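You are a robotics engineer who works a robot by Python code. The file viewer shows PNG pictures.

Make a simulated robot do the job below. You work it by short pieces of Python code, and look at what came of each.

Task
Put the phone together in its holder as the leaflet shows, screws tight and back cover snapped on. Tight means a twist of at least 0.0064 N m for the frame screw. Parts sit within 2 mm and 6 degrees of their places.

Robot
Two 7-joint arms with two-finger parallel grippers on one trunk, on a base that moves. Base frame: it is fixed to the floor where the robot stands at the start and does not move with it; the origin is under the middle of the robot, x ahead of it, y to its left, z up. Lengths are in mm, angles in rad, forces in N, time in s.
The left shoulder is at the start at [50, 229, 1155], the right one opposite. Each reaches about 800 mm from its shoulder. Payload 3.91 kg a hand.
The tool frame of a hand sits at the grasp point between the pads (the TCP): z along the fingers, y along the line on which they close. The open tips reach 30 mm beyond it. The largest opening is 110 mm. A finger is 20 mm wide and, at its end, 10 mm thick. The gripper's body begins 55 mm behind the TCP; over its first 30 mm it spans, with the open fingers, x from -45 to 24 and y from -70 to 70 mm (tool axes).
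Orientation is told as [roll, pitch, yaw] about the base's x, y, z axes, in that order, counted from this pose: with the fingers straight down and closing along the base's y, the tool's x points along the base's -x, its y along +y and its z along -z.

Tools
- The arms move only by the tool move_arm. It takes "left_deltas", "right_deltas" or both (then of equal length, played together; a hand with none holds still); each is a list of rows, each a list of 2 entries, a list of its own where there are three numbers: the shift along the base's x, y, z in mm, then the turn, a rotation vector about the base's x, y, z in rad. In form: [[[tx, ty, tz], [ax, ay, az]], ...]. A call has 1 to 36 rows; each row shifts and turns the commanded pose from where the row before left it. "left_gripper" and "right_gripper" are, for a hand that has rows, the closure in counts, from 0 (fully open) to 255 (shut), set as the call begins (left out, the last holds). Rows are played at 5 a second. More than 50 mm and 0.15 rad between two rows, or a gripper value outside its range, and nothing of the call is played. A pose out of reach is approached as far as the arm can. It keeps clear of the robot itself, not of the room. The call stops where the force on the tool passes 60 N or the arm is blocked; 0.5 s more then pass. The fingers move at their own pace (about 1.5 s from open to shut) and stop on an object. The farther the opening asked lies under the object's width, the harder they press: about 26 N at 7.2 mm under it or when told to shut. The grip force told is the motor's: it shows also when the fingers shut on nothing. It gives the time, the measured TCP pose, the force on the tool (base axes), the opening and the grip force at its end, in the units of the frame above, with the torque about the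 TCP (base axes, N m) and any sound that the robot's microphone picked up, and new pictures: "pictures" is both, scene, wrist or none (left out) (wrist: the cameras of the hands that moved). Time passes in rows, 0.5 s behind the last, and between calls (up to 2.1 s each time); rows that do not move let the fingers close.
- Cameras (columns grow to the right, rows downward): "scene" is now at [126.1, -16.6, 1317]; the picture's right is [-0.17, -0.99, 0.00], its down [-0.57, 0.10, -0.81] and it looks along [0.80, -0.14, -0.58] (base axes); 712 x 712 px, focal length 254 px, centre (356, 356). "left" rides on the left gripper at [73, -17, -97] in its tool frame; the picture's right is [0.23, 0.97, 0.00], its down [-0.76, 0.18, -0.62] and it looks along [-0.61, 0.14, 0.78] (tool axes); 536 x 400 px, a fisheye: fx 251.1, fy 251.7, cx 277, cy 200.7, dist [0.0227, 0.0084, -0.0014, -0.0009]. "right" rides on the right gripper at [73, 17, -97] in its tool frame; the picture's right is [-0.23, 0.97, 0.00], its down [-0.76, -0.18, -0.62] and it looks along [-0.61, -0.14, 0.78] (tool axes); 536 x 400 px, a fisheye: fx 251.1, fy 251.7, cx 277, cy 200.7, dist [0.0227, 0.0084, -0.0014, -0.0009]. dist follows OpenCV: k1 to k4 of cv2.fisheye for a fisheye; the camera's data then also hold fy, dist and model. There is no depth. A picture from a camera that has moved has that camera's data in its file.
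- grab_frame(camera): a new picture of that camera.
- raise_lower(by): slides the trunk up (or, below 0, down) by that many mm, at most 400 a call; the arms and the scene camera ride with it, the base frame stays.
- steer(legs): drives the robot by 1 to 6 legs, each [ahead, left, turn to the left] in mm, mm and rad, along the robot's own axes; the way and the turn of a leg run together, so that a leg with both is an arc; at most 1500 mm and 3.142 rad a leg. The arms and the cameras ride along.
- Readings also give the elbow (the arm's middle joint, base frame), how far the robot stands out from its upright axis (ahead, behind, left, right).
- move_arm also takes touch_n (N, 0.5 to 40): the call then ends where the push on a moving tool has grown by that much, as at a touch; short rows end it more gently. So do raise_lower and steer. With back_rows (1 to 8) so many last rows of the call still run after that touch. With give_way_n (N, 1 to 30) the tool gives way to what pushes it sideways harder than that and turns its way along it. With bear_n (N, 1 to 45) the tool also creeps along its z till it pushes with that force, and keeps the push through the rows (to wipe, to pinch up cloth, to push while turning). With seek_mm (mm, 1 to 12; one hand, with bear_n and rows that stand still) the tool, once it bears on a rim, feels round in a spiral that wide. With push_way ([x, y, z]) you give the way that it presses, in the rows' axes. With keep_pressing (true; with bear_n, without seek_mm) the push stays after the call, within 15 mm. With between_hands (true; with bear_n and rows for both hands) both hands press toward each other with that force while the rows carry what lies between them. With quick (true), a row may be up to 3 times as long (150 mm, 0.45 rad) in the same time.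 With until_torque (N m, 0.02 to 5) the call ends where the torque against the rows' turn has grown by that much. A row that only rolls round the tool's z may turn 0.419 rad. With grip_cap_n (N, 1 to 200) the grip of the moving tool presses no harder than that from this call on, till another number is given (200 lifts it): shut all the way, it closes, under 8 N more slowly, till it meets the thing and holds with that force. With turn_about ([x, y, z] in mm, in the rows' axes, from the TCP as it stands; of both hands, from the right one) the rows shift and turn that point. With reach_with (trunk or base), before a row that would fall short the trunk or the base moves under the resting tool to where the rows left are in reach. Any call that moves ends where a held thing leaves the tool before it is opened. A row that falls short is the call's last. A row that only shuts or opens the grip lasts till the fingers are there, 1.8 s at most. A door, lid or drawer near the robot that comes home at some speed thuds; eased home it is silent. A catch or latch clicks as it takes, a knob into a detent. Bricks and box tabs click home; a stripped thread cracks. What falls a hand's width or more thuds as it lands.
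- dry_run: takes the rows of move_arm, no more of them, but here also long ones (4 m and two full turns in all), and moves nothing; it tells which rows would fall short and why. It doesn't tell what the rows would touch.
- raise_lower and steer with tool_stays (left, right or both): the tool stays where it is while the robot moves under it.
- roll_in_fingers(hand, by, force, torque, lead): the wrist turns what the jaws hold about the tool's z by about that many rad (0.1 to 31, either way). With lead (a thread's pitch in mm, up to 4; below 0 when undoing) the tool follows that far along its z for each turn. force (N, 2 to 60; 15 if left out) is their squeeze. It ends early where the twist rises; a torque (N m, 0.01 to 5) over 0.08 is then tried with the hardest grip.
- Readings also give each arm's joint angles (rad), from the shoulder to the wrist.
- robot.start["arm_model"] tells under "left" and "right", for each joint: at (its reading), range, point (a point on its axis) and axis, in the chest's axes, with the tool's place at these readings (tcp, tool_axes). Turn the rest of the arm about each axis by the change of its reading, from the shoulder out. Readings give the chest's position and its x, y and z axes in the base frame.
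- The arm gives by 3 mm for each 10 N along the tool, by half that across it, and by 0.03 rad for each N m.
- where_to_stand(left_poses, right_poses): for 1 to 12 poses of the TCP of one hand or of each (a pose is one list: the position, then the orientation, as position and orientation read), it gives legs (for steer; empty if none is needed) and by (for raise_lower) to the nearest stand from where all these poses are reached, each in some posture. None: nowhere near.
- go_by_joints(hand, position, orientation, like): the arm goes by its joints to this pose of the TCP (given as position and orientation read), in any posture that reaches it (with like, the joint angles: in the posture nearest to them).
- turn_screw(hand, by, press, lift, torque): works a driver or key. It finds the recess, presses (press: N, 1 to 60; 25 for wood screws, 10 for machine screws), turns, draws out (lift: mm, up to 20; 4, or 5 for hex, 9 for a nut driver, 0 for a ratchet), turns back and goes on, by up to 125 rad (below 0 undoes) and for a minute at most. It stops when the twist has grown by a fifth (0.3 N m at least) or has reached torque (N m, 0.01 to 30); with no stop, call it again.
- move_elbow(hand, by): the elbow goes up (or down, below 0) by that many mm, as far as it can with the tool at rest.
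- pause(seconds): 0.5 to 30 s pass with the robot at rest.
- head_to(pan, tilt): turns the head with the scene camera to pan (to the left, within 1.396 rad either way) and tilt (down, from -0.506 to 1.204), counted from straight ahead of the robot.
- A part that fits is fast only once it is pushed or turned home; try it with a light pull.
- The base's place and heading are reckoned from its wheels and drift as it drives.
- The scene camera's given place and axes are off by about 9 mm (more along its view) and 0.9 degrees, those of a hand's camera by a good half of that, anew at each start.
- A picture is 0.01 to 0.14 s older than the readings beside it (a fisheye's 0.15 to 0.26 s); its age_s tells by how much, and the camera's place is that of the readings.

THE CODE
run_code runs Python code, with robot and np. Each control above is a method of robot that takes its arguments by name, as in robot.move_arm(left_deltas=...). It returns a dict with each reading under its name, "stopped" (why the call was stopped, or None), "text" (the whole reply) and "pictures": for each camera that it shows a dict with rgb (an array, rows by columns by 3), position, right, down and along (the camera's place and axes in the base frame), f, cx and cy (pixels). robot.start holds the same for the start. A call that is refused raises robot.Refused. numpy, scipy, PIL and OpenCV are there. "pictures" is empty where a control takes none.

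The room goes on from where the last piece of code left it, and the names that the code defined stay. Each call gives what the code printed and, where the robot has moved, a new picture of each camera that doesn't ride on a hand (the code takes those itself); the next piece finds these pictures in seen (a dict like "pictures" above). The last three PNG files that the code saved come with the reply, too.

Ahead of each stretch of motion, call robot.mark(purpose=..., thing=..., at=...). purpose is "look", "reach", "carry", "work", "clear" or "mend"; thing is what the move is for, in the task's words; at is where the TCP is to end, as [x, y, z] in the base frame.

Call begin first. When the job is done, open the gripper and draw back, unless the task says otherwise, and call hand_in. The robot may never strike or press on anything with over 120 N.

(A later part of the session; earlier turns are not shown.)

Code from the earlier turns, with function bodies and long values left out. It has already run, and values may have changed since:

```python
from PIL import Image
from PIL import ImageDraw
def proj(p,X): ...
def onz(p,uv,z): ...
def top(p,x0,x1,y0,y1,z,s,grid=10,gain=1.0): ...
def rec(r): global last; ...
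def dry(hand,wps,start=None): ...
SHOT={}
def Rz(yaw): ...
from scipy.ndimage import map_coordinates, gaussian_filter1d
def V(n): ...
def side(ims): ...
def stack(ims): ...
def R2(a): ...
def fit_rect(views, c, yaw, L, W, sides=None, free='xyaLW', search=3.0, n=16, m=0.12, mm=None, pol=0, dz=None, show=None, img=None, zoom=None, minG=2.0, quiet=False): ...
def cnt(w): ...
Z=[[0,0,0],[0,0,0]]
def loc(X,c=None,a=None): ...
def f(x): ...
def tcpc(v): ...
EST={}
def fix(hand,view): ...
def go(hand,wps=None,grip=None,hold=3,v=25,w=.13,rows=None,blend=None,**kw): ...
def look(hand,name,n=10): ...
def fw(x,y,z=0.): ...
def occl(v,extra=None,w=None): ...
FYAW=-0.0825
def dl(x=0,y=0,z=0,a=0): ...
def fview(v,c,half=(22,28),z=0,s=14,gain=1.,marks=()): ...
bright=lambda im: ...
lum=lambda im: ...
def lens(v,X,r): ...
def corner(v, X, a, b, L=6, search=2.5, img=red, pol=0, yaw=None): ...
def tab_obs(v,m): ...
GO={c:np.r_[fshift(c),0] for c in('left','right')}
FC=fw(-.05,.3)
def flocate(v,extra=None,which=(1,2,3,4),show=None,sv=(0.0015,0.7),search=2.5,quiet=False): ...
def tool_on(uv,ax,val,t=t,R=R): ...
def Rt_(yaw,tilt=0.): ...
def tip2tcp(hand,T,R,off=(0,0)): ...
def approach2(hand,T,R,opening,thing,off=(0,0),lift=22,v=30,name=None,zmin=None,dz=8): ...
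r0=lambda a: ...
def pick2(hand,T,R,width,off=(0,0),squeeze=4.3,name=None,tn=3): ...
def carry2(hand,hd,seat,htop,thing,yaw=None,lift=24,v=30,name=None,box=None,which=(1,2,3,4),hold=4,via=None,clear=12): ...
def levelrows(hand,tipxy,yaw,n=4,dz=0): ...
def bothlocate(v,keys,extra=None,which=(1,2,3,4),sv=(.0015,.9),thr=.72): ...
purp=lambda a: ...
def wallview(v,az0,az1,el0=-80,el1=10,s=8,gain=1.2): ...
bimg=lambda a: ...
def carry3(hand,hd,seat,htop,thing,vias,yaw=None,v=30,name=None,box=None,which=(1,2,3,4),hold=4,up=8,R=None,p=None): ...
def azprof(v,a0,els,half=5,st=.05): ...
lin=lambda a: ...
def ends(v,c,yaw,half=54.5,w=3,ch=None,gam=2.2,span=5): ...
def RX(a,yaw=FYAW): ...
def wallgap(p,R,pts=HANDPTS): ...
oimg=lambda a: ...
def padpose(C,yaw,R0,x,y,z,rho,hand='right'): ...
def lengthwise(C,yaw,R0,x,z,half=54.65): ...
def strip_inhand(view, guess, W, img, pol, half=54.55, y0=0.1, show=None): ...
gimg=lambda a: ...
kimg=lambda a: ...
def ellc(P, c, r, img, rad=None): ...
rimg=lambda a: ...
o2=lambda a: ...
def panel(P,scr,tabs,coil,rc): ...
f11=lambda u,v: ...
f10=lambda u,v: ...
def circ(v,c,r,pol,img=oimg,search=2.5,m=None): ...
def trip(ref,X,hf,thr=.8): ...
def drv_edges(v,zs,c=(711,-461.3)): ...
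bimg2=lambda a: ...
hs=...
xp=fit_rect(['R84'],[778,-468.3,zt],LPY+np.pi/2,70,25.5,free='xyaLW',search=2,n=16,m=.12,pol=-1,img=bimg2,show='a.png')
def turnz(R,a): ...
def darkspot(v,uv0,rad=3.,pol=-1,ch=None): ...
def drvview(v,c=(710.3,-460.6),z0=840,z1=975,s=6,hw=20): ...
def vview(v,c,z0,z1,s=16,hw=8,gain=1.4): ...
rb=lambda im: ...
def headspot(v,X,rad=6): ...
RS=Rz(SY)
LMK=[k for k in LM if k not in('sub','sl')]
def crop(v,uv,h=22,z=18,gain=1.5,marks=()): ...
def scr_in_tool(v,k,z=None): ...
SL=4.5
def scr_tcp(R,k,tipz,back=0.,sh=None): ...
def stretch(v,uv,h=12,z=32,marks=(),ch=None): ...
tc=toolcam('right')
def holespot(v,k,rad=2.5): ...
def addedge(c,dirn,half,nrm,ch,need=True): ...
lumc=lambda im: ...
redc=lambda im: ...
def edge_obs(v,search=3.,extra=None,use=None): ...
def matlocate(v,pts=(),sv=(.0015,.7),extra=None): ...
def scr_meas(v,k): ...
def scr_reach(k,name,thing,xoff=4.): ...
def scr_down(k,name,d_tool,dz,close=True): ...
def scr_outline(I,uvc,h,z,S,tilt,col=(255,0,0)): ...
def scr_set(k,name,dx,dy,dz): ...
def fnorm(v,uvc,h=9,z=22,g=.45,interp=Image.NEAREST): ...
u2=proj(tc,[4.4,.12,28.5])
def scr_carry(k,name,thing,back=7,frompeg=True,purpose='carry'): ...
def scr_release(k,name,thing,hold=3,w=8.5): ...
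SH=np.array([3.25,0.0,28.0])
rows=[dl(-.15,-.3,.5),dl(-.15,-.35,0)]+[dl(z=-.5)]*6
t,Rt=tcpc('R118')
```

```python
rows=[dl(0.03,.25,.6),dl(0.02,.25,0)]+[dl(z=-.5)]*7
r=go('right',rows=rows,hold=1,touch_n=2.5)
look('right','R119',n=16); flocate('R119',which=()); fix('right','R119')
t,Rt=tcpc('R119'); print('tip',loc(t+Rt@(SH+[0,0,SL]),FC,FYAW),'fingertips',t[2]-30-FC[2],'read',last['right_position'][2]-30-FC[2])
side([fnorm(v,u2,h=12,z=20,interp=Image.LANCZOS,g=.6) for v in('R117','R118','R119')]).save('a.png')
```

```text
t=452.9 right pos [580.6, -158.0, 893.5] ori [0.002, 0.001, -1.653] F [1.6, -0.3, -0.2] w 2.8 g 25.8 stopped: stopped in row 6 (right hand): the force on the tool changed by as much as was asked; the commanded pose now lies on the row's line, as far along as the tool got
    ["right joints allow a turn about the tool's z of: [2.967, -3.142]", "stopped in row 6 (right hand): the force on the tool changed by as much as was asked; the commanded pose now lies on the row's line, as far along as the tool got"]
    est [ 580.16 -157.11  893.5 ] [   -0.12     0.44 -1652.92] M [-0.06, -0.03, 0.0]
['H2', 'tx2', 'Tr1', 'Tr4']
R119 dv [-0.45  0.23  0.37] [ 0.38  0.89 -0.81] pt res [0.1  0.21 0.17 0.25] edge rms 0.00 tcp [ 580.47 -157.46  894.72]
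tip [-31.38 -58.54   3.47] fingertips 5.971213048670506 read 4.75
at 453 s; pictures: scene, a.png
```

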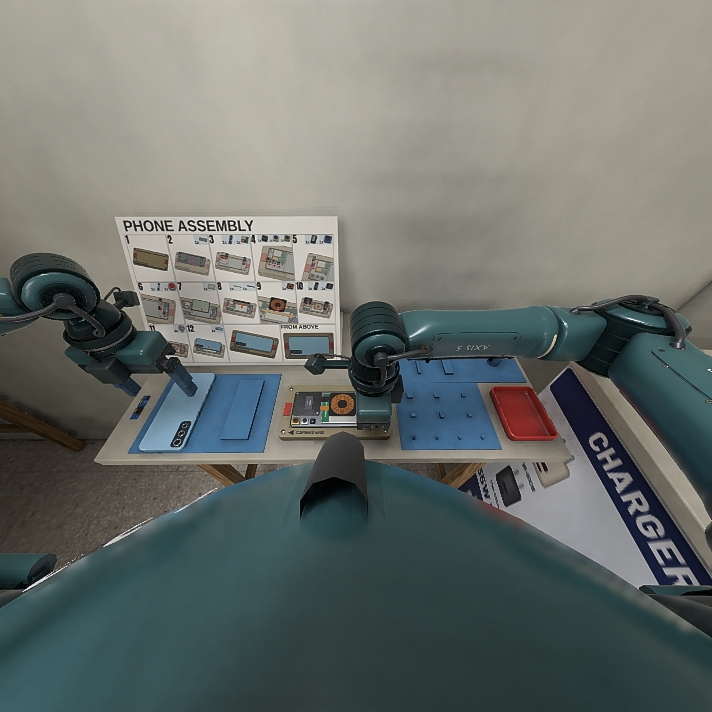

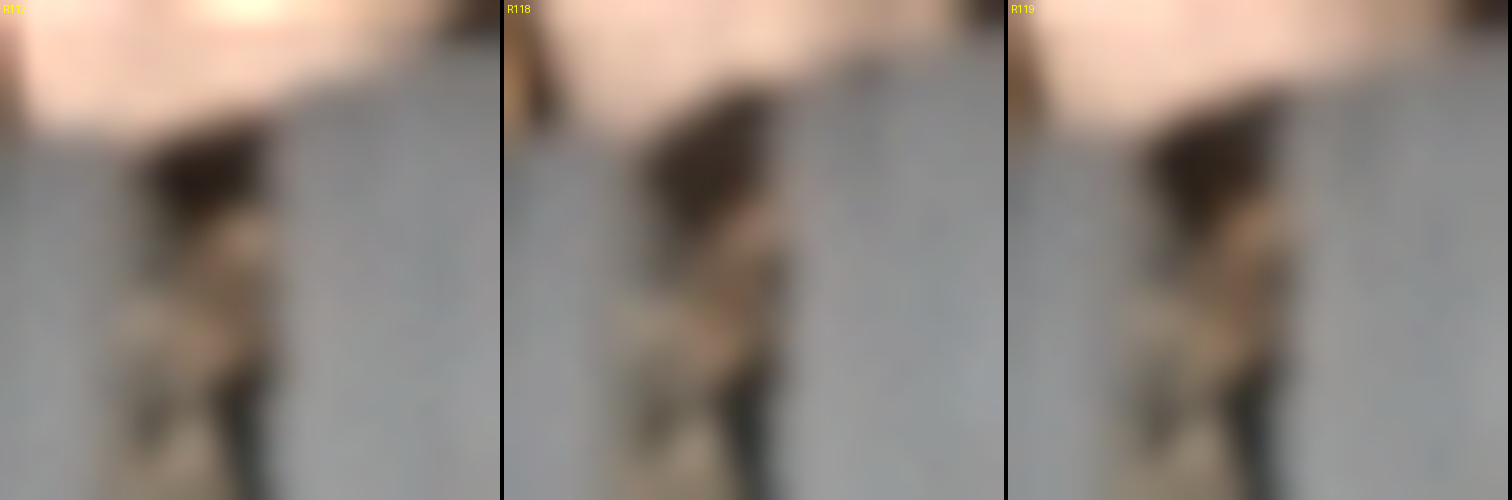

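```python
for v in ['R105','R95','R116','R119','R89','R90']:
    try:
        xx=fit_rect([v],fw(0,-70,5.8),FYAW,30.3,14.2,free='xyaLW',search=2,quiet=True); print(v,'patch',loc(xx[:3],FC,FYAW),round(xx[3]-FYAW,4),xx[4:])
    except Exception as e: print(v,e)
c4=xp[:3]; xx=fit_rect(['R83'],np.r_[(c4+R2(xp[3])@[0,-3,0])[:2],845.3],xp[3],30.3,14.2,free='xyaLW',search=2,quiet=True)
xo=fit_rect(['R83'],c4,xp[3],70.4,26,sides=['+x','+y','-y','-x'],free='xya',search=2,img=bimg2,quiet=True)
uu,_=darkspot('R83',proj(V('R83'),hs[0]),pol=1,ch=lambda im:im[...,2]-im[...,0])
print('R83 hole rel patch',(onz(V('R83'),uu,843.6)-xx[:3])@R2(xx[3]),'outline rel patch',(xo[:3]-xx[:3])@R2(xx[3]),xx[4:])
look_=[fview('R105',(0,-66),half=(42,18),z=4.1,s=12,gain=1.3,marks=[(-31.18,-58.09,2.3,2.3),(30.72,-58.02,2.3,2.3)]),fview('R105',(30,-58),half=(6,6),z=4.1,s=40,gain=1.3,marks=[(30.72,-58.02,2.3,2.3)]),fview('R105',(-31,-58),half=(6,6),z=4.1,s=40,gain=1.3,marks=[(-31.18,-58.09,2.3,2.3)])]
side([look_[0],stack(look_[1:])]).save('a.png')
```

```text
R105 patch [  0.17 -70.07   5.8 ] 0.0045 [30.25 14.04]
R95 patch [ -0.02 -70.93   5.8 ] 0.004 [30.04 12.37]
R116 patch [ -0.01 -70.     5.8 ] -0.006 [30.2  14.19]
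R119 patch [ -0.09 -69.78   5.8 ] 0.0124 [30.17 14.14]
R89 patch [  0.01 -69.95   5.8 ] 0.0061 [30.1  14.27]
R90 patch [  0.18 -70.07   5.8 ] 0.0211 [30.11 14.56]
R83 hole rel patch [30.82 11.41 -1.7 ] outline rel patch [-0.11  2.96 -1.71] [30.18 14.25]
at 453 s; pictures: a.png
```

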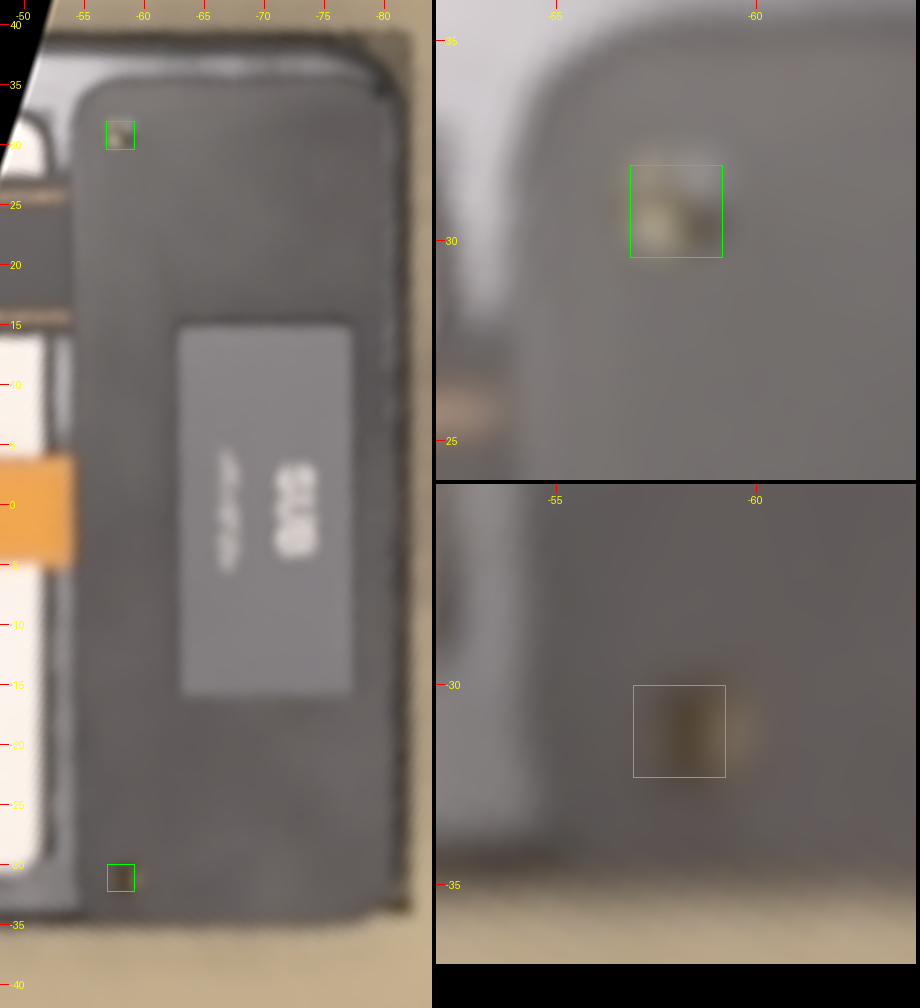

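```python
def retry(name,dx,dy,F=2.5,n=7):
    rows=[dl(dx/2,dy/2,.6),dl(dx/2,dy/2,0)]+[dl(z=-.5)]*n
    r=go('right',rows=rows,hold=1,touch_n=F)
    look('right',name,n=16); flocate(name,which=()); fix('right',name)
    t,Rt=tcpc(name); xx=fit_rect([name],fw(0,-70,5.8),FYAW,30.2,14.2,free='xyaLW',search=2,quiet=True)
    print('tip',loc(t+Rt@(SH+[0,0,SL]),FC,FYAW),'fingertips',t[2]-30-FC[2],'read',last['right_position'][2]-30-FC[2],'patch',loc(xx[:3],FC,FYAW))
retry('R120',.5,-.48)
side([fnorm(v,u2,h=12,z=20,interp=Image.LANCZOS,g=.6) for v in('R118','R119','R120')]).save('a.png')
```

```text
t=454.6 right pos [579.8, -158.6, 894.7] ori [0.0, 0.001, -1.653] F [1.1, -0.1, -0.4] w 2.8 g 25.7 stopped: stopped in row 6 (right hand): the force on the tool changed by as much as was asked; the commanded pose now lies on the row's line, as far along as the tool got
    ["right joints allow a turn about the tool's z of: [2.967, -3.142]", "stopped in row 6 (right hand): the force on the tool changed by as much as was asked; the commanded pose now lies on the row's line, as far along as the tool got"]
    est [ 580.93 -157.98  894.7 ] [    0.18    -0.09 -1653.06] M [0.02, 0.0, -0.01]
['H2', 'tx2', 'Tr1', 'Tr4']
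R120 dv [-0.39 -0.41 -0.06] [-0.59  0.63  0.09] pt res [0.22 0.08 0.16 0.13] edge rms 0.00 tcp [ 580.14 -158.33  895.05]
tip [-31.64 -59.45   3.8 ] fingertips 6.299508082463376 read 5.9500000000000455 patch [ -0.04 -69.82   5.8 ]
at 455 s; pictures: scene, a.png
```

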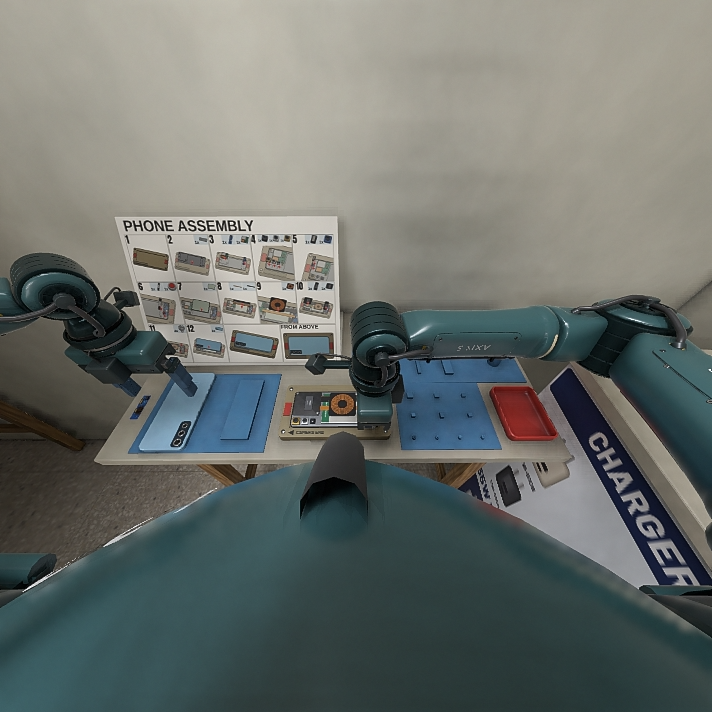

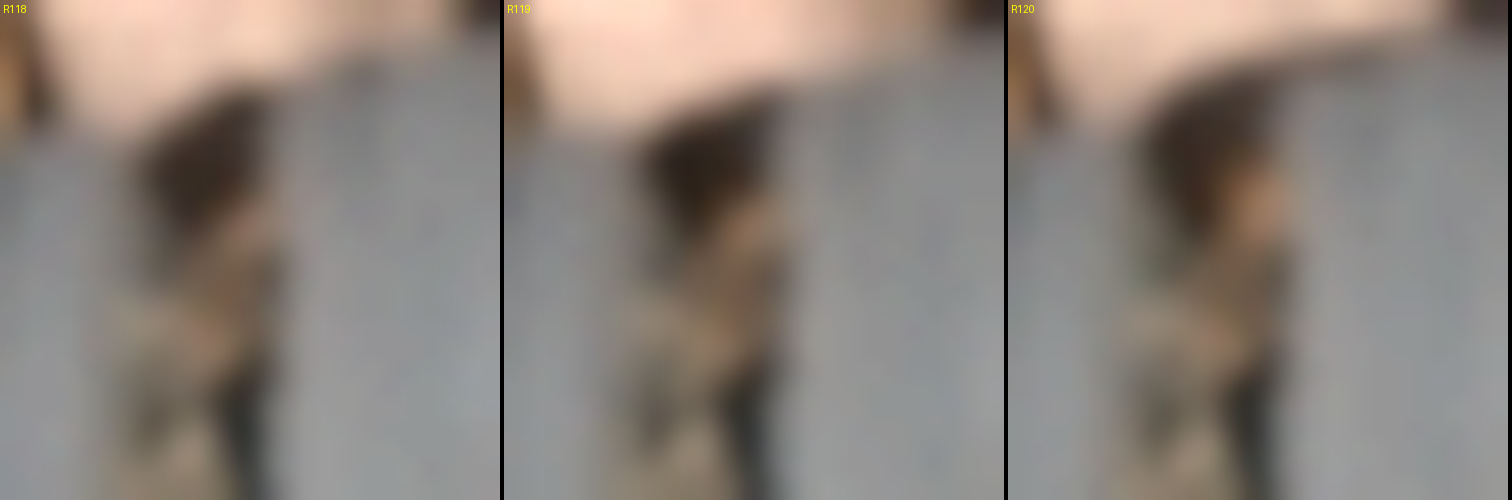

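```python
look('right','R120',n=40); flocate('R120',which=()); fix('right','R120')
u3=proj(tc,[3.8,0,30]); h=8; z=30
def ov(v,hole=(-30.85,-58.5),withhole=True):
    I=fnorm(v,u3,h=h,z=z,interp=Image.LANCZOS,g=.65); d=ImageDraw.Draw(I); u0,v0=np.round(u3).astype(int)
    f_=lambda q:[((a_[0]-u0+h+.5)*z,(a_[1]-v0+h+.5)*z) for a_ in q]; an=np.linspace(0,6.29,30); ring=np.c_[np.cos(an),np.sin(an),0*an]
    d.line(f_(proj(tc,SH+1.7*ring)),fill=(255,0,0)); d.line(f_(proj(tc,SH+[0,0,4.0]+.8*ring)),fill=(255,0,0))
    if withhole: d.line(f_(proj(V(v),fw(hole[0],hole[1],4.1)+1.15*ring)),fill=(0,255,0))
    return I
stack([side([ov('R116',withhole=False),ov('R117'),ov('R118')]),side([ov('R115c',withhole=False),ov('R119'),ov('R120')])]).save('a.png')
```

```text
['H2', 'tx2', 'Tr1', 'Tr4']
R120 dv [-0.02 -0.06 -0.02] [-0.02  0.02 -0.02] pt res [0.19 0.04 0.07 0.14] edge rms 0.00 tcp [ 580.12 -158.34  895.08]
at 455 s; pictures: a.png
```

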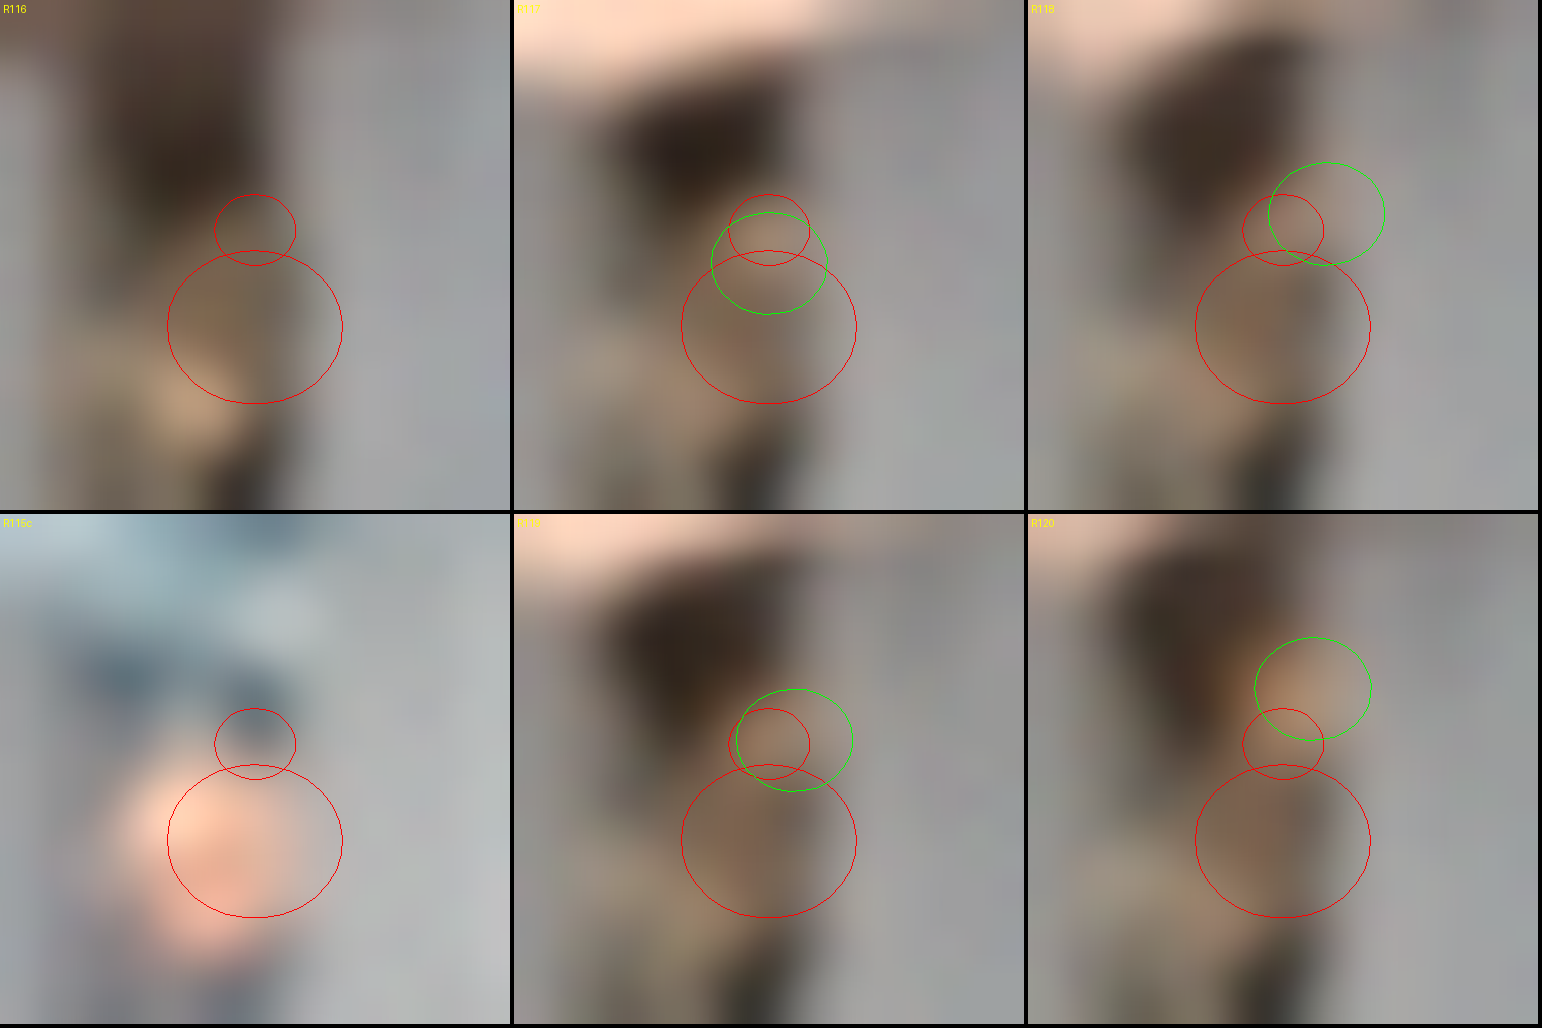

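```python
SH=np.array([3.2,-.4,28.0])
retry('R121',.8,.55,n=8)
side([ov('R120',hole=(-31,-58.6)),ov('R121',hole=(-31,-58.6))]).save('a.png')
```

```text
t=457.2 right pos [581.7, -157.8, 892.5] ori [0.0, 0.001, -1.653] F [0.1, -0.2, 0.0] w 2.8 g 26.0 stopped: stopped in row 11 (right hand): the force on the tool changed by as much as was asked; the commanded pose now lies on the row's line, as far along as the tool got
    ["right joints allow a turn about the tool's z of: [2.967, -3.142]", "stopped in row 11 (right hand): the force on the tool changed by as much as was asked; the commanded pose now lies on the row's line, as far along as the tool got"]
    est [ 580.96 -157.85  892.5 ] [   -0.33    -0.39 -1653.29] M [0.01, -0.02, -0.04]
['H2', 'tx2', 'Tr1', 'Tr4']
R121 dv [0.19 0.18 0.01] [ 0.26 -0.16 -0.72] pt res [0.19 0.18 0.2  0.17] edge rms 0.00 tcp [ 581.41 -157.38  892.95]
tip [-30.86 -58.44   1.7 ] fingertips 4.1961069121227865 read 3.75 patch [  0.37 -69.88   5.8 ]
at 457 s; pictures: scene, a.png
```

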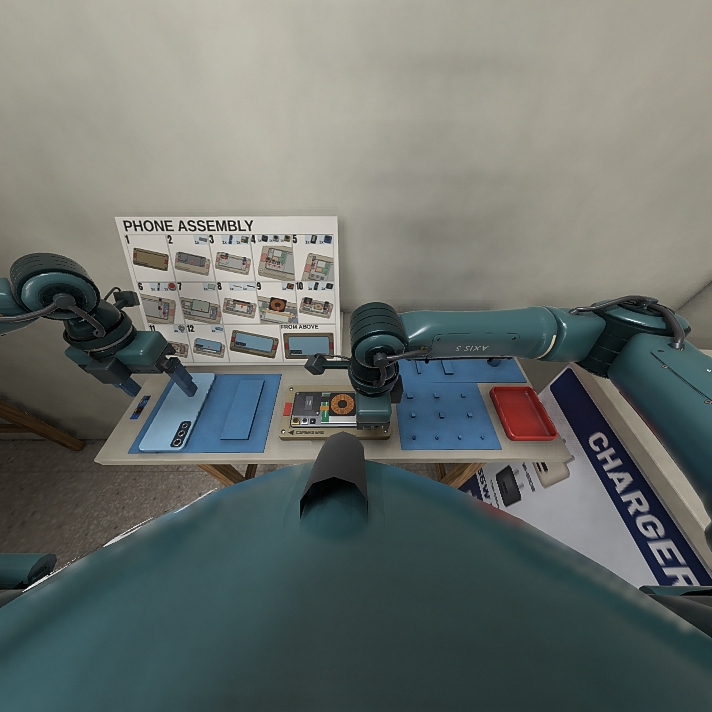

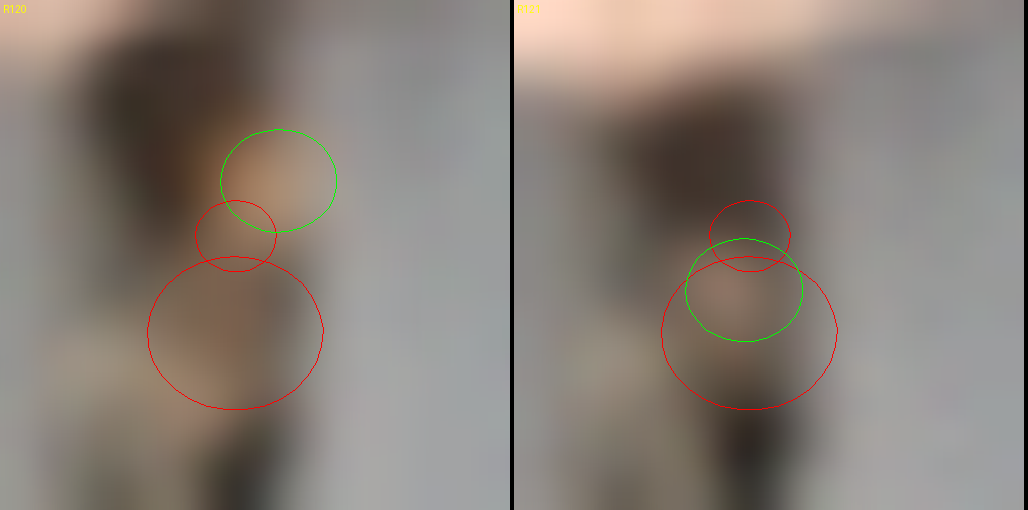

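```python
scr_release(2,'R122','fourth screw')
Image.fromarray(V('R122')['rgb']).resize((1072,800),Image.BICUBIC).save('b.png')
```

```text
t=458.9 right pos [581.2, -158.4, 897.5] ori [0.0, 0.001, -1.653] F [-0.2, 0.2, 0.4] w 8.0 g 0.0 stopped: None
    ["right joints allow a turn about the tool's z of: [2.967, -3.142]"]
    est [ 581.41 -157.38  897.95] [   -0.14    -0.23 -1653.19] M [0.01, -0.01, 0.0]
['H2', 'tx2', 'Tr1', 'Tr4']
R122 dv [ 0.11 -0.17  0.01] [ 0.   -0.23  0.18] pt res [0.32 0.09 0.2  0.05] edge rms 0.00 tcp [ 581.42 -157.3   897.65]
at 459 s; pictures: scene, a.png, b.png
```

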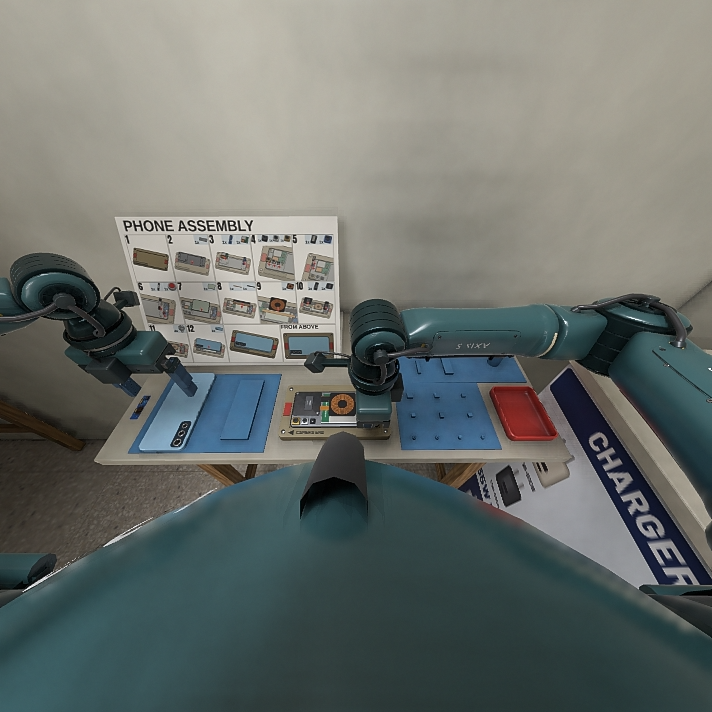

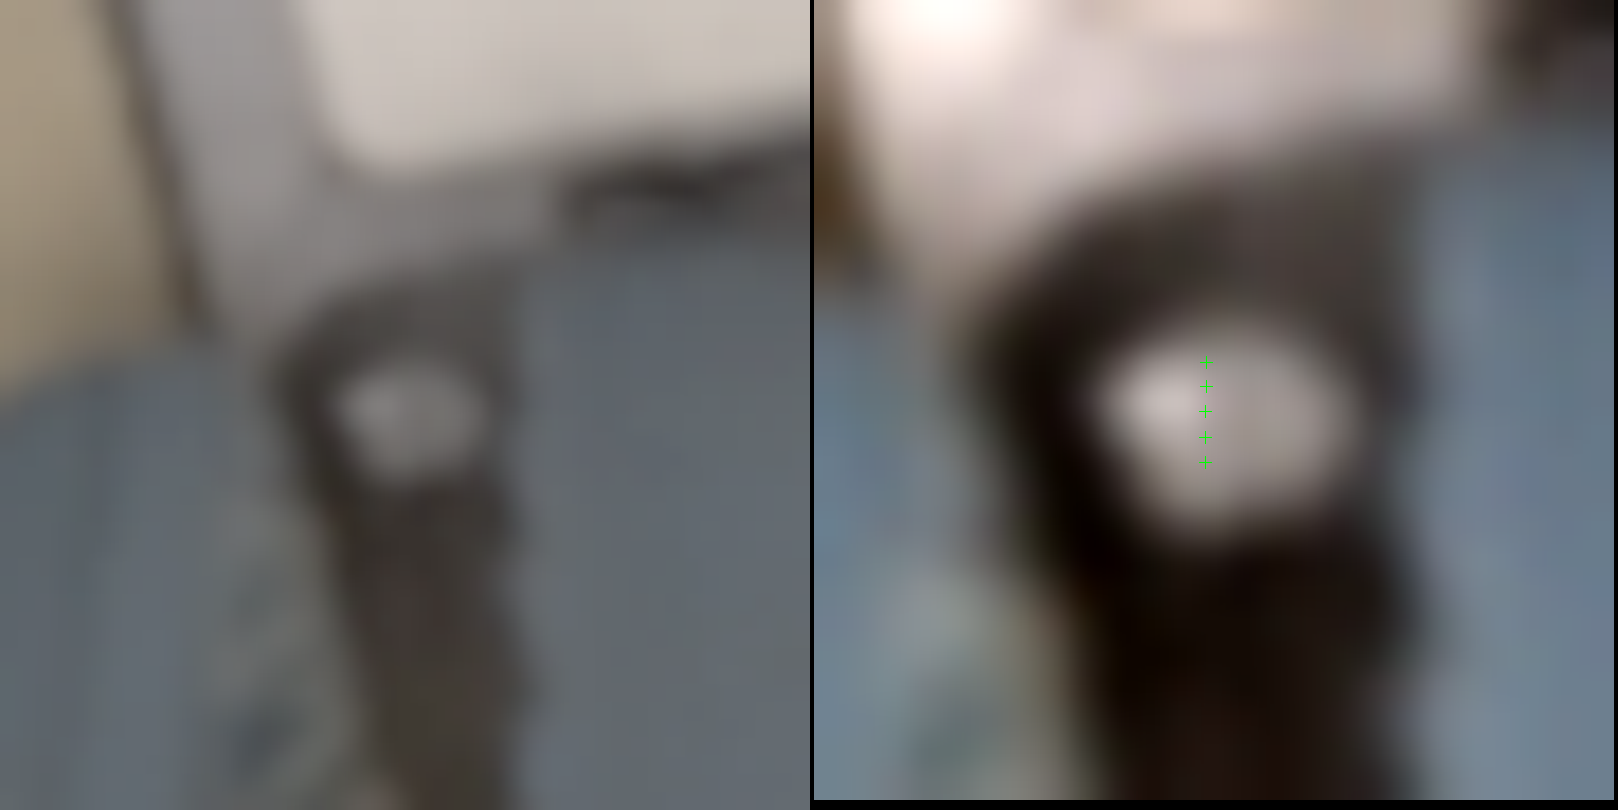

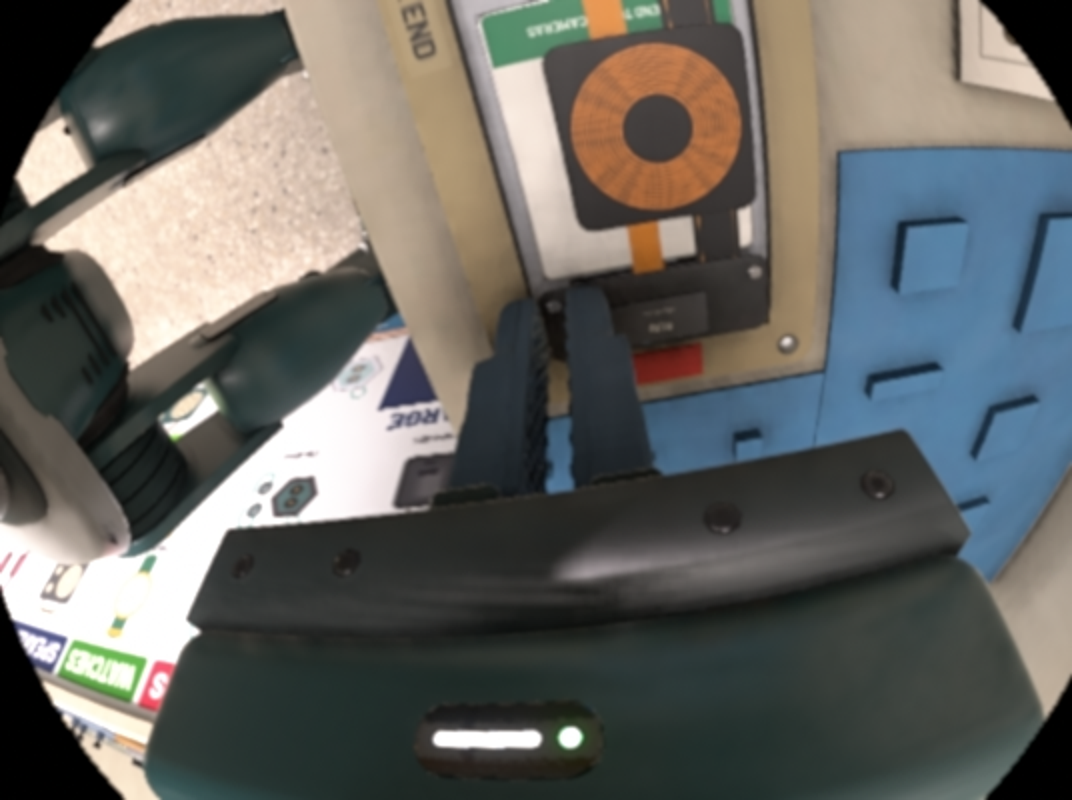

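```python
def drv_obs(views,zs,c=(711,-461.3)):
    O=[]
    for v in views:
        m=occl(v) if SHOT[v]['cam']!='scene' else None; p=V(v)
        for z,n,s,w in drv_edges(v,zs,c):
            if m is not None:
                q=proj(p,np.c_[np.array(c)+np.array([-11,0,11])[:,None]*n,[z]*3]).astype(int)
                if (m[q[:,1],q[:,0]]==0).any(): continue
            O.append((v,z,n,s+n@np.array(c),w))
    return O
O=drv_obs(['R1','R2','R3','R82','R83','R84','R114','R115','R115c','P1r','P1l','S30','S61'],np.arange(886,956,4.))
for v in sorted(set(o[0] for o in O)):
    q=[o for o in O if o[0]==v]; n=q[0][2]; print(v,np.round(n,2),[(int(o[1]),round(o[3]-n@[711,-461.3],1),round(o[4],1)) for o in q][::2])
```

```text
P1l [0.99 0.11] [(886, np.float64(0.3), np.float64(9.8)), (894, np.float64(0.2), np.float64(13.5)), (902, np.float64(-0.6), np.float64(15.5)), (910, np.float64(-0.6), np.float64(15.3)), (918, np.float64(-0.7), np.float64(15.4)), (926, np.float64(-1.0), np.float64(15.2)), (934, np.float64(-1.1), np.float64(14.9)), (942, np.float64(-0.9), np.float64(14.3)), (950, np.float64(-0.7), np.float64(15.1))]
P1r [0.61 0.79] [(886, np.float64(-0.3), np.float64(10.8)), (894, np.float64(-0.0), np.float64(15.0)), (902, np.float64(-0.1), np.float64(14.9)), (910, np.float64(-0.1), np.float64(14.6)), (918, np.float64(0.3), np.float64(15.1)), (926, np.float64(0.3), np.float64(15.3)), (934, np.float64(0.3), np.float64(15.2)), (942, np.float64(0.6), np.float64(14.9)), (950, np.float64(0.7), np.float64(15.6))]
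R1 [0.94 0.35] [(886, np.float64(-0.2), np.float64(8.5)), (894, np.float64(-0.1), np.float64(14.0)), (902, np.float64(-0.1), np.float64(14.7)), (910, np.float64(-0.2), np.float64(14.8)), (918, np.float64(-0.4), np.float64(14.9)), (926, np.float64(-0.4), np.float64(15.2)), (934, np.float64(-0.6), np.float64(15.1))]
R2 [0.97 0.26] [(886, np.float64(-0.2), np.float64(7.5)), (894, np.float64(0.0), np.float64(14.4)), (902, np.float64(-0.2), np.float64(14.9))]
R3 [0.97 0.26] [(886, np.float64(-0.4), np.float64(7.5))]
R82 [ 0.52 -0.85] [(886, np.float64(0.6), np.float64(8.6)), (894, np.float64(10.0), np.float64(-4.6))]
R83 [ 0.53 -0.85] [(890, np.float64(9.3), np.float64(-7.2))]
R84 [ 0.53 -0.85] [(890, np.float64(9.4), np.float64(-7.2))]
S61 [0.71 0.7 ] [(886, np.float64(-0.0), np.float64(8.8)), (894, np.float64(-0.8), np.float64(12.7)), (902, np.float64(0.0), np.float64(13.3)), (910, np.float64(-1.2), np.float64(12.5))]
at 459 s; pictures: none, as the robot has not moved
```

```python
RD=Rz(-2.52); DC=np.array([711.3,-461.9])
GO['right']=np.array([0.7,-0.1,0.])
pD=np.r_[DC,1002.]-RD@GO['right']
EST['right'][1]=RS.copy(); p0=EST['right'][0].copy()
dry('right',[(p0+[5,-12,25],RS),(pD,RD),(pD-[0,0,76],RD)])
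robot.mark(purpose='reach',thing='screwdriver',at=list(map(float,pD-[0,0,76])))
dirn=pD-p0; dirn[2]=0; dirn/=np.linalg.norm(dirn)
go('right',[(p0+[0,0,8],None,8),(p0+dirn*15+[0,0,26],None,20),(pD-dirn*70+[0,0,6],RD,34),(pD-dirn*14+[0,0,6],RD,28),(pD,RD,8)],grip=cnt(27),hold=4)
look('right','R123',n=12)
Image.fromarray(V('R123')['rgb']).resize((1072,800),Image.BICUBIC).save('a.png')
```

```text
every row is in reach
t=462.8 right pos [710.7, -463.3, 1002.4] ori [0.0, 0.002, -2.521] F [0.0, -0.3, 0.8] w 26.9 g 0.0 stopped: None
    ["right joints allow a turn about the tool's z of: [2.967, -2.793]"]
    est [ 710.76 -462.66 1002.12] [    0.      0.6 -2520.3] M [0.0, 0.0, 0.0]
at 463 s; pictures: scene, a.png
```

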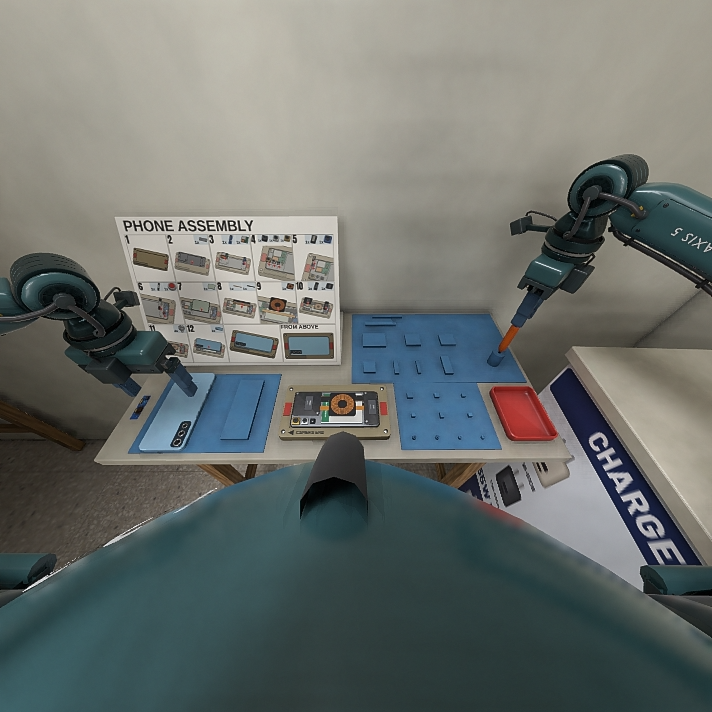

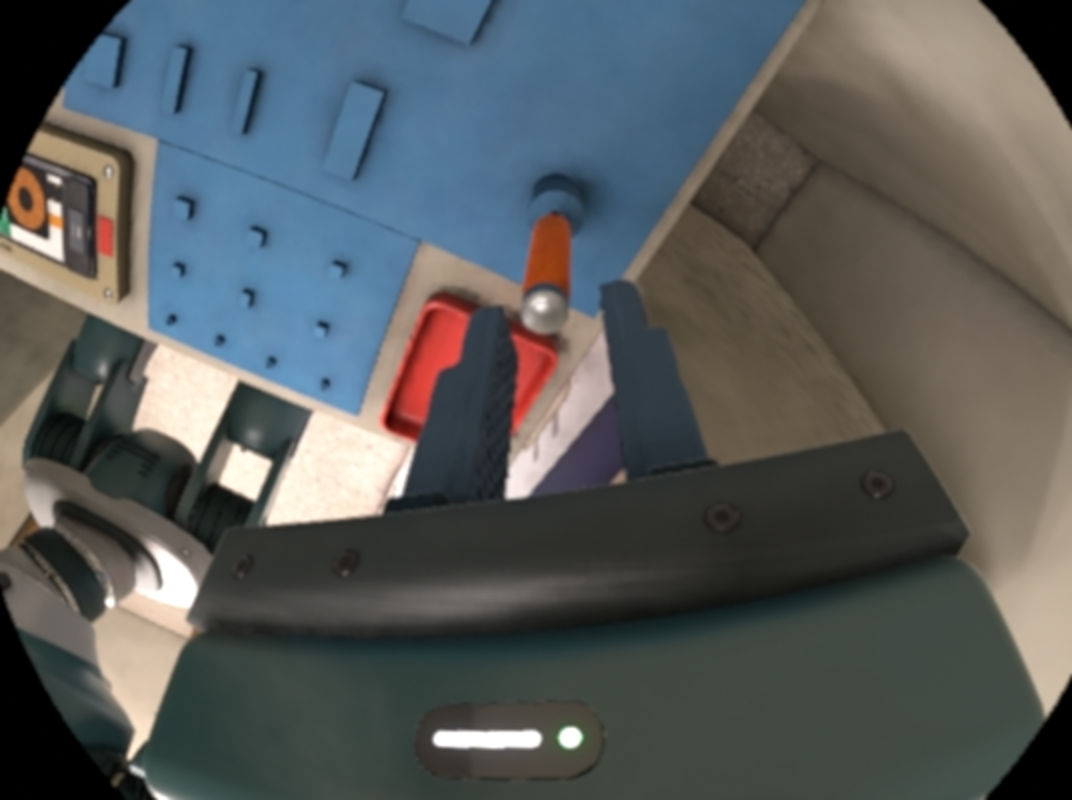

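```python
bothlocate('R123',[k for k in LMK if not k.startswith('lab')],which=())
matlocate('R123'); fix('right','R123')
zs=np.arange(898,956,3.)
O=drv_obs(['R1','R2','P1r','P1l','R123'],zs)
wt={'R1':1,'R2':.7,'P1r':.5,'P1l':.3,'R123':1.}
A_=np.array([[o[2][0],o[2][1],o[2][0]*(o[1]-926),o[2][1]*(o[1]-926)] for o in O]); b_=np.array([o[3] for o in O]); w_=np.array([wt[o[0]] for o in O])
sol=np.linalg.lstsq(A_*w_[:,None],b_*w_,rcond=None)[0]; print('axis at 926',sol[:2],'lean',sol[2:]*1000,'at 879',sol[:2]-47*sol[2:])
res=A_@sol-b_
for v in wt: print(v,np.round([r_ for r_,o in zip(res,O) if o[0]==v],1)[::3],np.round(np.mean([o[4] for o in O if o[0]==v] or [0]),1))
t,Rt=tcpc('R123'); print('in tool: pos',Rt.T@(np.r_[sol[:2],926]-t),'lean',Rt.T@np.r_[sol[2:],1]*1000)
side([drvview('R123',c=sol[:2],s=6),top(V('R123'),695,728,-478,-445,879,24,grid=5,gain=1.5),top(V('R123'),690,728,-478,-440,965,20,grid=5)]).save('a.png')
```

```text
['n2', 'n3', 'H2', 'H2', 'H3', 'Tr1', 'Tr2', 'Tr3', 'Tr4']
R123 dv [-0.03 -0.02  0.01] [ 0.75  0.15 -0.5 ] pt res [0.16 0.69 0.15 0.16 0.33 0.53 0.3  0.53 0.26] edge rms 0.00 tcp [ 711.23 -463.28 1002.61]
R123 dv [0. 0. 0.] [0. 0. 0.] pt res [] edge rms 0.00 tcp [ 710.76 -462.66 1002.12]
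   edges []
axis at 926 [ 709.94 -459.82] lean [-22.46  20.02] at 879 [ 710.99 -460.76]
R1 [-0.  -0.  -0.  -0.1 -0. ] 15.1
R2 [-0.] 14.9
P1r [ 0.5  0.4  0.   0.1  0.2  0.  -0. ] 14.9
P1l [ 0.1  0.2 -0.3 -0.1  0.  -0.7 -0.6] 14.5
R123 [ 0.2 -0.   0.  -0.   0.  -0. ] 15.8
in tool: pos [ 0.94 -2.79 76.12] lean [   -6.01   -29.35 -1000.  ]
at 463 s; pictures: a.png
```

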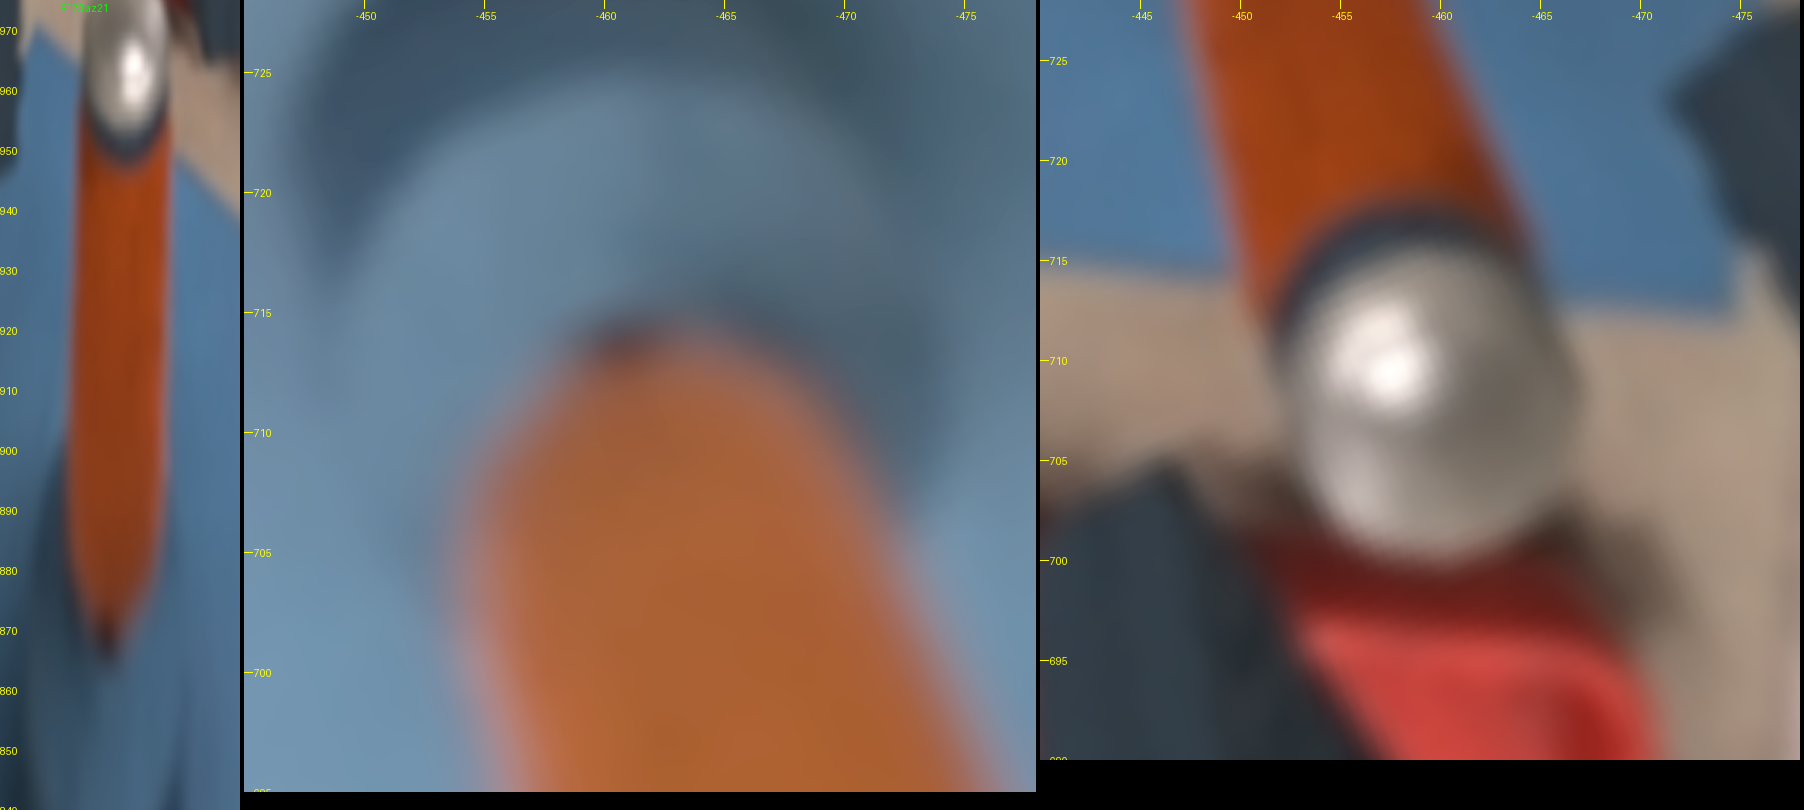

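```python
bothlocate('R123',[k for k in LMK if not k.startswith('lab')],which=())
O=drv_obs(['R1','R2','P1r','P1l','R123'],zs)
A_=np.array([[o[2][0],o[2][1],o[2][0]*(o[1]-926),o[2][1]*(o[1]-926)] for o in O]); b_=np.array([o[3] for o in O]); w_=np.array([wt[o[0]] for o in O])
sol=np.linalg.lstsq(A_*w_[:,None],b_*w_,rcond=None)[0]; print('axis at 926',sol[:2],'lean',sol[2:]*1000,'at 879',sol[:2]-47*sol[2:],'at 845',sol[:2]-81*sol[2:])
t,Rt=tcpc('R123'); print('in tool: pos',Rt.T@(np.r_[sol[:2],926]-t),'lean',Rt.T@np.r_[sol[2:],1]*1000)
# stand: silhouette edges of its body in several views
def stand_obs(v,zs=(850,856,862,868),c=(712,-462)):
    p=V(v); im=lumc(p['rgb']); a=np.array(c)-p['position'][:2]; a/=np.linalg.norm(a); n=np.array([-a[1],a[0]]); s=np.arange(-17,17,.1); out=[]
    for z in zs:
        uv=proj(p,np.c_[np.array(c)+s[:,None]*n,np.full(len(s),z)]); g=gaussian_filter1d(map_coordinates(im,[uv[:,1],uv[:,0]],order=1),5,order=1)
        i0=np.argmin(np.where(s<-8,g,9)); i1=np.argmax(np.where(s>8,g,-9)); out.append(((s[i0]+s[i1])/2,s[i1]-s[i0]))
    return n,np.array(out)
SS=[]
for v in ['R1','R2','R3','R82','R83','R84','R114','R115','R87','R88']:
    n,o=stand_obs(v); print(v,np.round(n,2),np.round(o.T,1).tolist()); SS.append((n,np.median(o[:,0]),np.median(o[:,1])))
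ok_=[q for q in SS if abs(q[2]-np.median([z[2] for z in SS]))<1.2]
cs=np.linalg.lstsq(np.array([q[0] for q in ok_]),np.array([q[1] for q in ok_]),rcond=None)[0]+[712,-462]; print('stand',cs,'in tool',Rt.T@(np.r_[cs,879]-t))
```

```text
['n2', 'n3', 'H2', 'H2', 'H3', 'Tr1', 'Tr2', 'Tr3', 'Tr4']
R123 dv [-0.03 -0.02  0.01] [ 0.75  0.15 -0.5 ] pt res [0.16 0.69 0.15 0.16 0.33 0.53 0.3  0.53 0.26] edge rms 0.00 tcp [ 711.23 -463.28 1002.61]
axis at 926 [ 710.25 -460.44] lean [-19.87  20.74] at 879 [ 711.19 -461.42] at 845 [ 711.86 -462.12]
in tool: pos [ 0.82 -2.88 76.61] lean [   -3.52   -28.45 -1000.  ]
R1 [0.94 0.35] [[-0.5, -1.6, -0.4, -0.3], [26.6, 28.9, 26.2, 25.9]]
R2 [0.97 0.26] [[-0.4, -0.3, -0.3, -0.0], [26.0, 25.7, 25.8, 25.3]]
R3 [0.97 0.26] [[-0.2, -0.1, -0.2, -0.1], [26.0, 25.7, 25.6, 25.5]]
R82 [ 0.53 -0.85] [[2.0, 0.7, 0.7, 0.8], [27.9, 25.3, 25.5, 25.3]]
R83 [ 0.54 -0.84] [[1.3, -0.1, 0.0, -0.1], [27.8, 25.4, 25.4, 25.2]]
R84 [ 0.54 -0.84] [[0.3, 0.0, 0.1, 0.1], [25.7, 25.4, 25.4, 25.3]]
R114 [0.74 0.67] [[-0.2, -0.2, -0.3, -0.1], [25.8, 25.9, 25.8, 25.7]]
R115 [0.74 0.67] [[-0.4, -0.4, -0.3, -0.3], [26.0, 25.7, 25.7, 25.7]]
R87 [ 0.41 -0.91] [[1.0, 0.8, 0.8, 0.7], [26.4, 25.8, 25.9, 25.6]]
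R88 [ 0.38 -0.92] [[-0.6, -2.2, -1.6, 1.1], [26.5, 28.3, 26.9, 29.7]]
stand [ 711.88 -462.49] in tool [  0.92  -0.27 123.61]
at 463 s; pictures: none, as the robot has not moved
```

```python
EST['right'][1]=RD.copy(); p0=EST['right'][0].copy(); ty=RD[:,1]
pG=np.r_[p0[:2],926.3]+RD@[0.12,-0.15,0]
r=go('right',[(p0-ty*2+[0,0,-5],RD,5),(p0-ty*2+[0,0,-55],RD,17),(pG+[0,0,5],RD,8),(pG,RD,5)],hold=1)
r=go('right',rows=[Z]*6,grip=255,hold=0)
look('right','R124',n=14)
Image.fromarray(V('R124')['rgb']).resize((1072,800),Image.BICUBIC).save('a.png')
```

```text
t=465.0 right pos [709.1, -463.7, 925.9] ori [0.0, 0.002, -2.521] F [0.6, 0.4, -0.6] w 26.9 g 0.1 stopped: None
    ["right joints allow a turn about the tool's z of: [3.142, -2.793]"]
    est [ 710.59 -463.27  926.18] [    0.      0.6 -2520.3] M [0.0, -0.03, -0.01]
t=466.8 right pos [708.9, -463.8, 925.8] ori [0.0, 0.002, -2.521] F [0.5, -0.3, 0.3] w 15.3 g 25.8 stopped: None
    ["right joints allow a turn about the tool's z of: [3.142, -2.793]"]
    est [ 710.59 -463.27  926.18] [    0.      0.6 -2520.3] M [0.0, 0.0, 0.03]
at 467 s; pictures: scene, a.png
```

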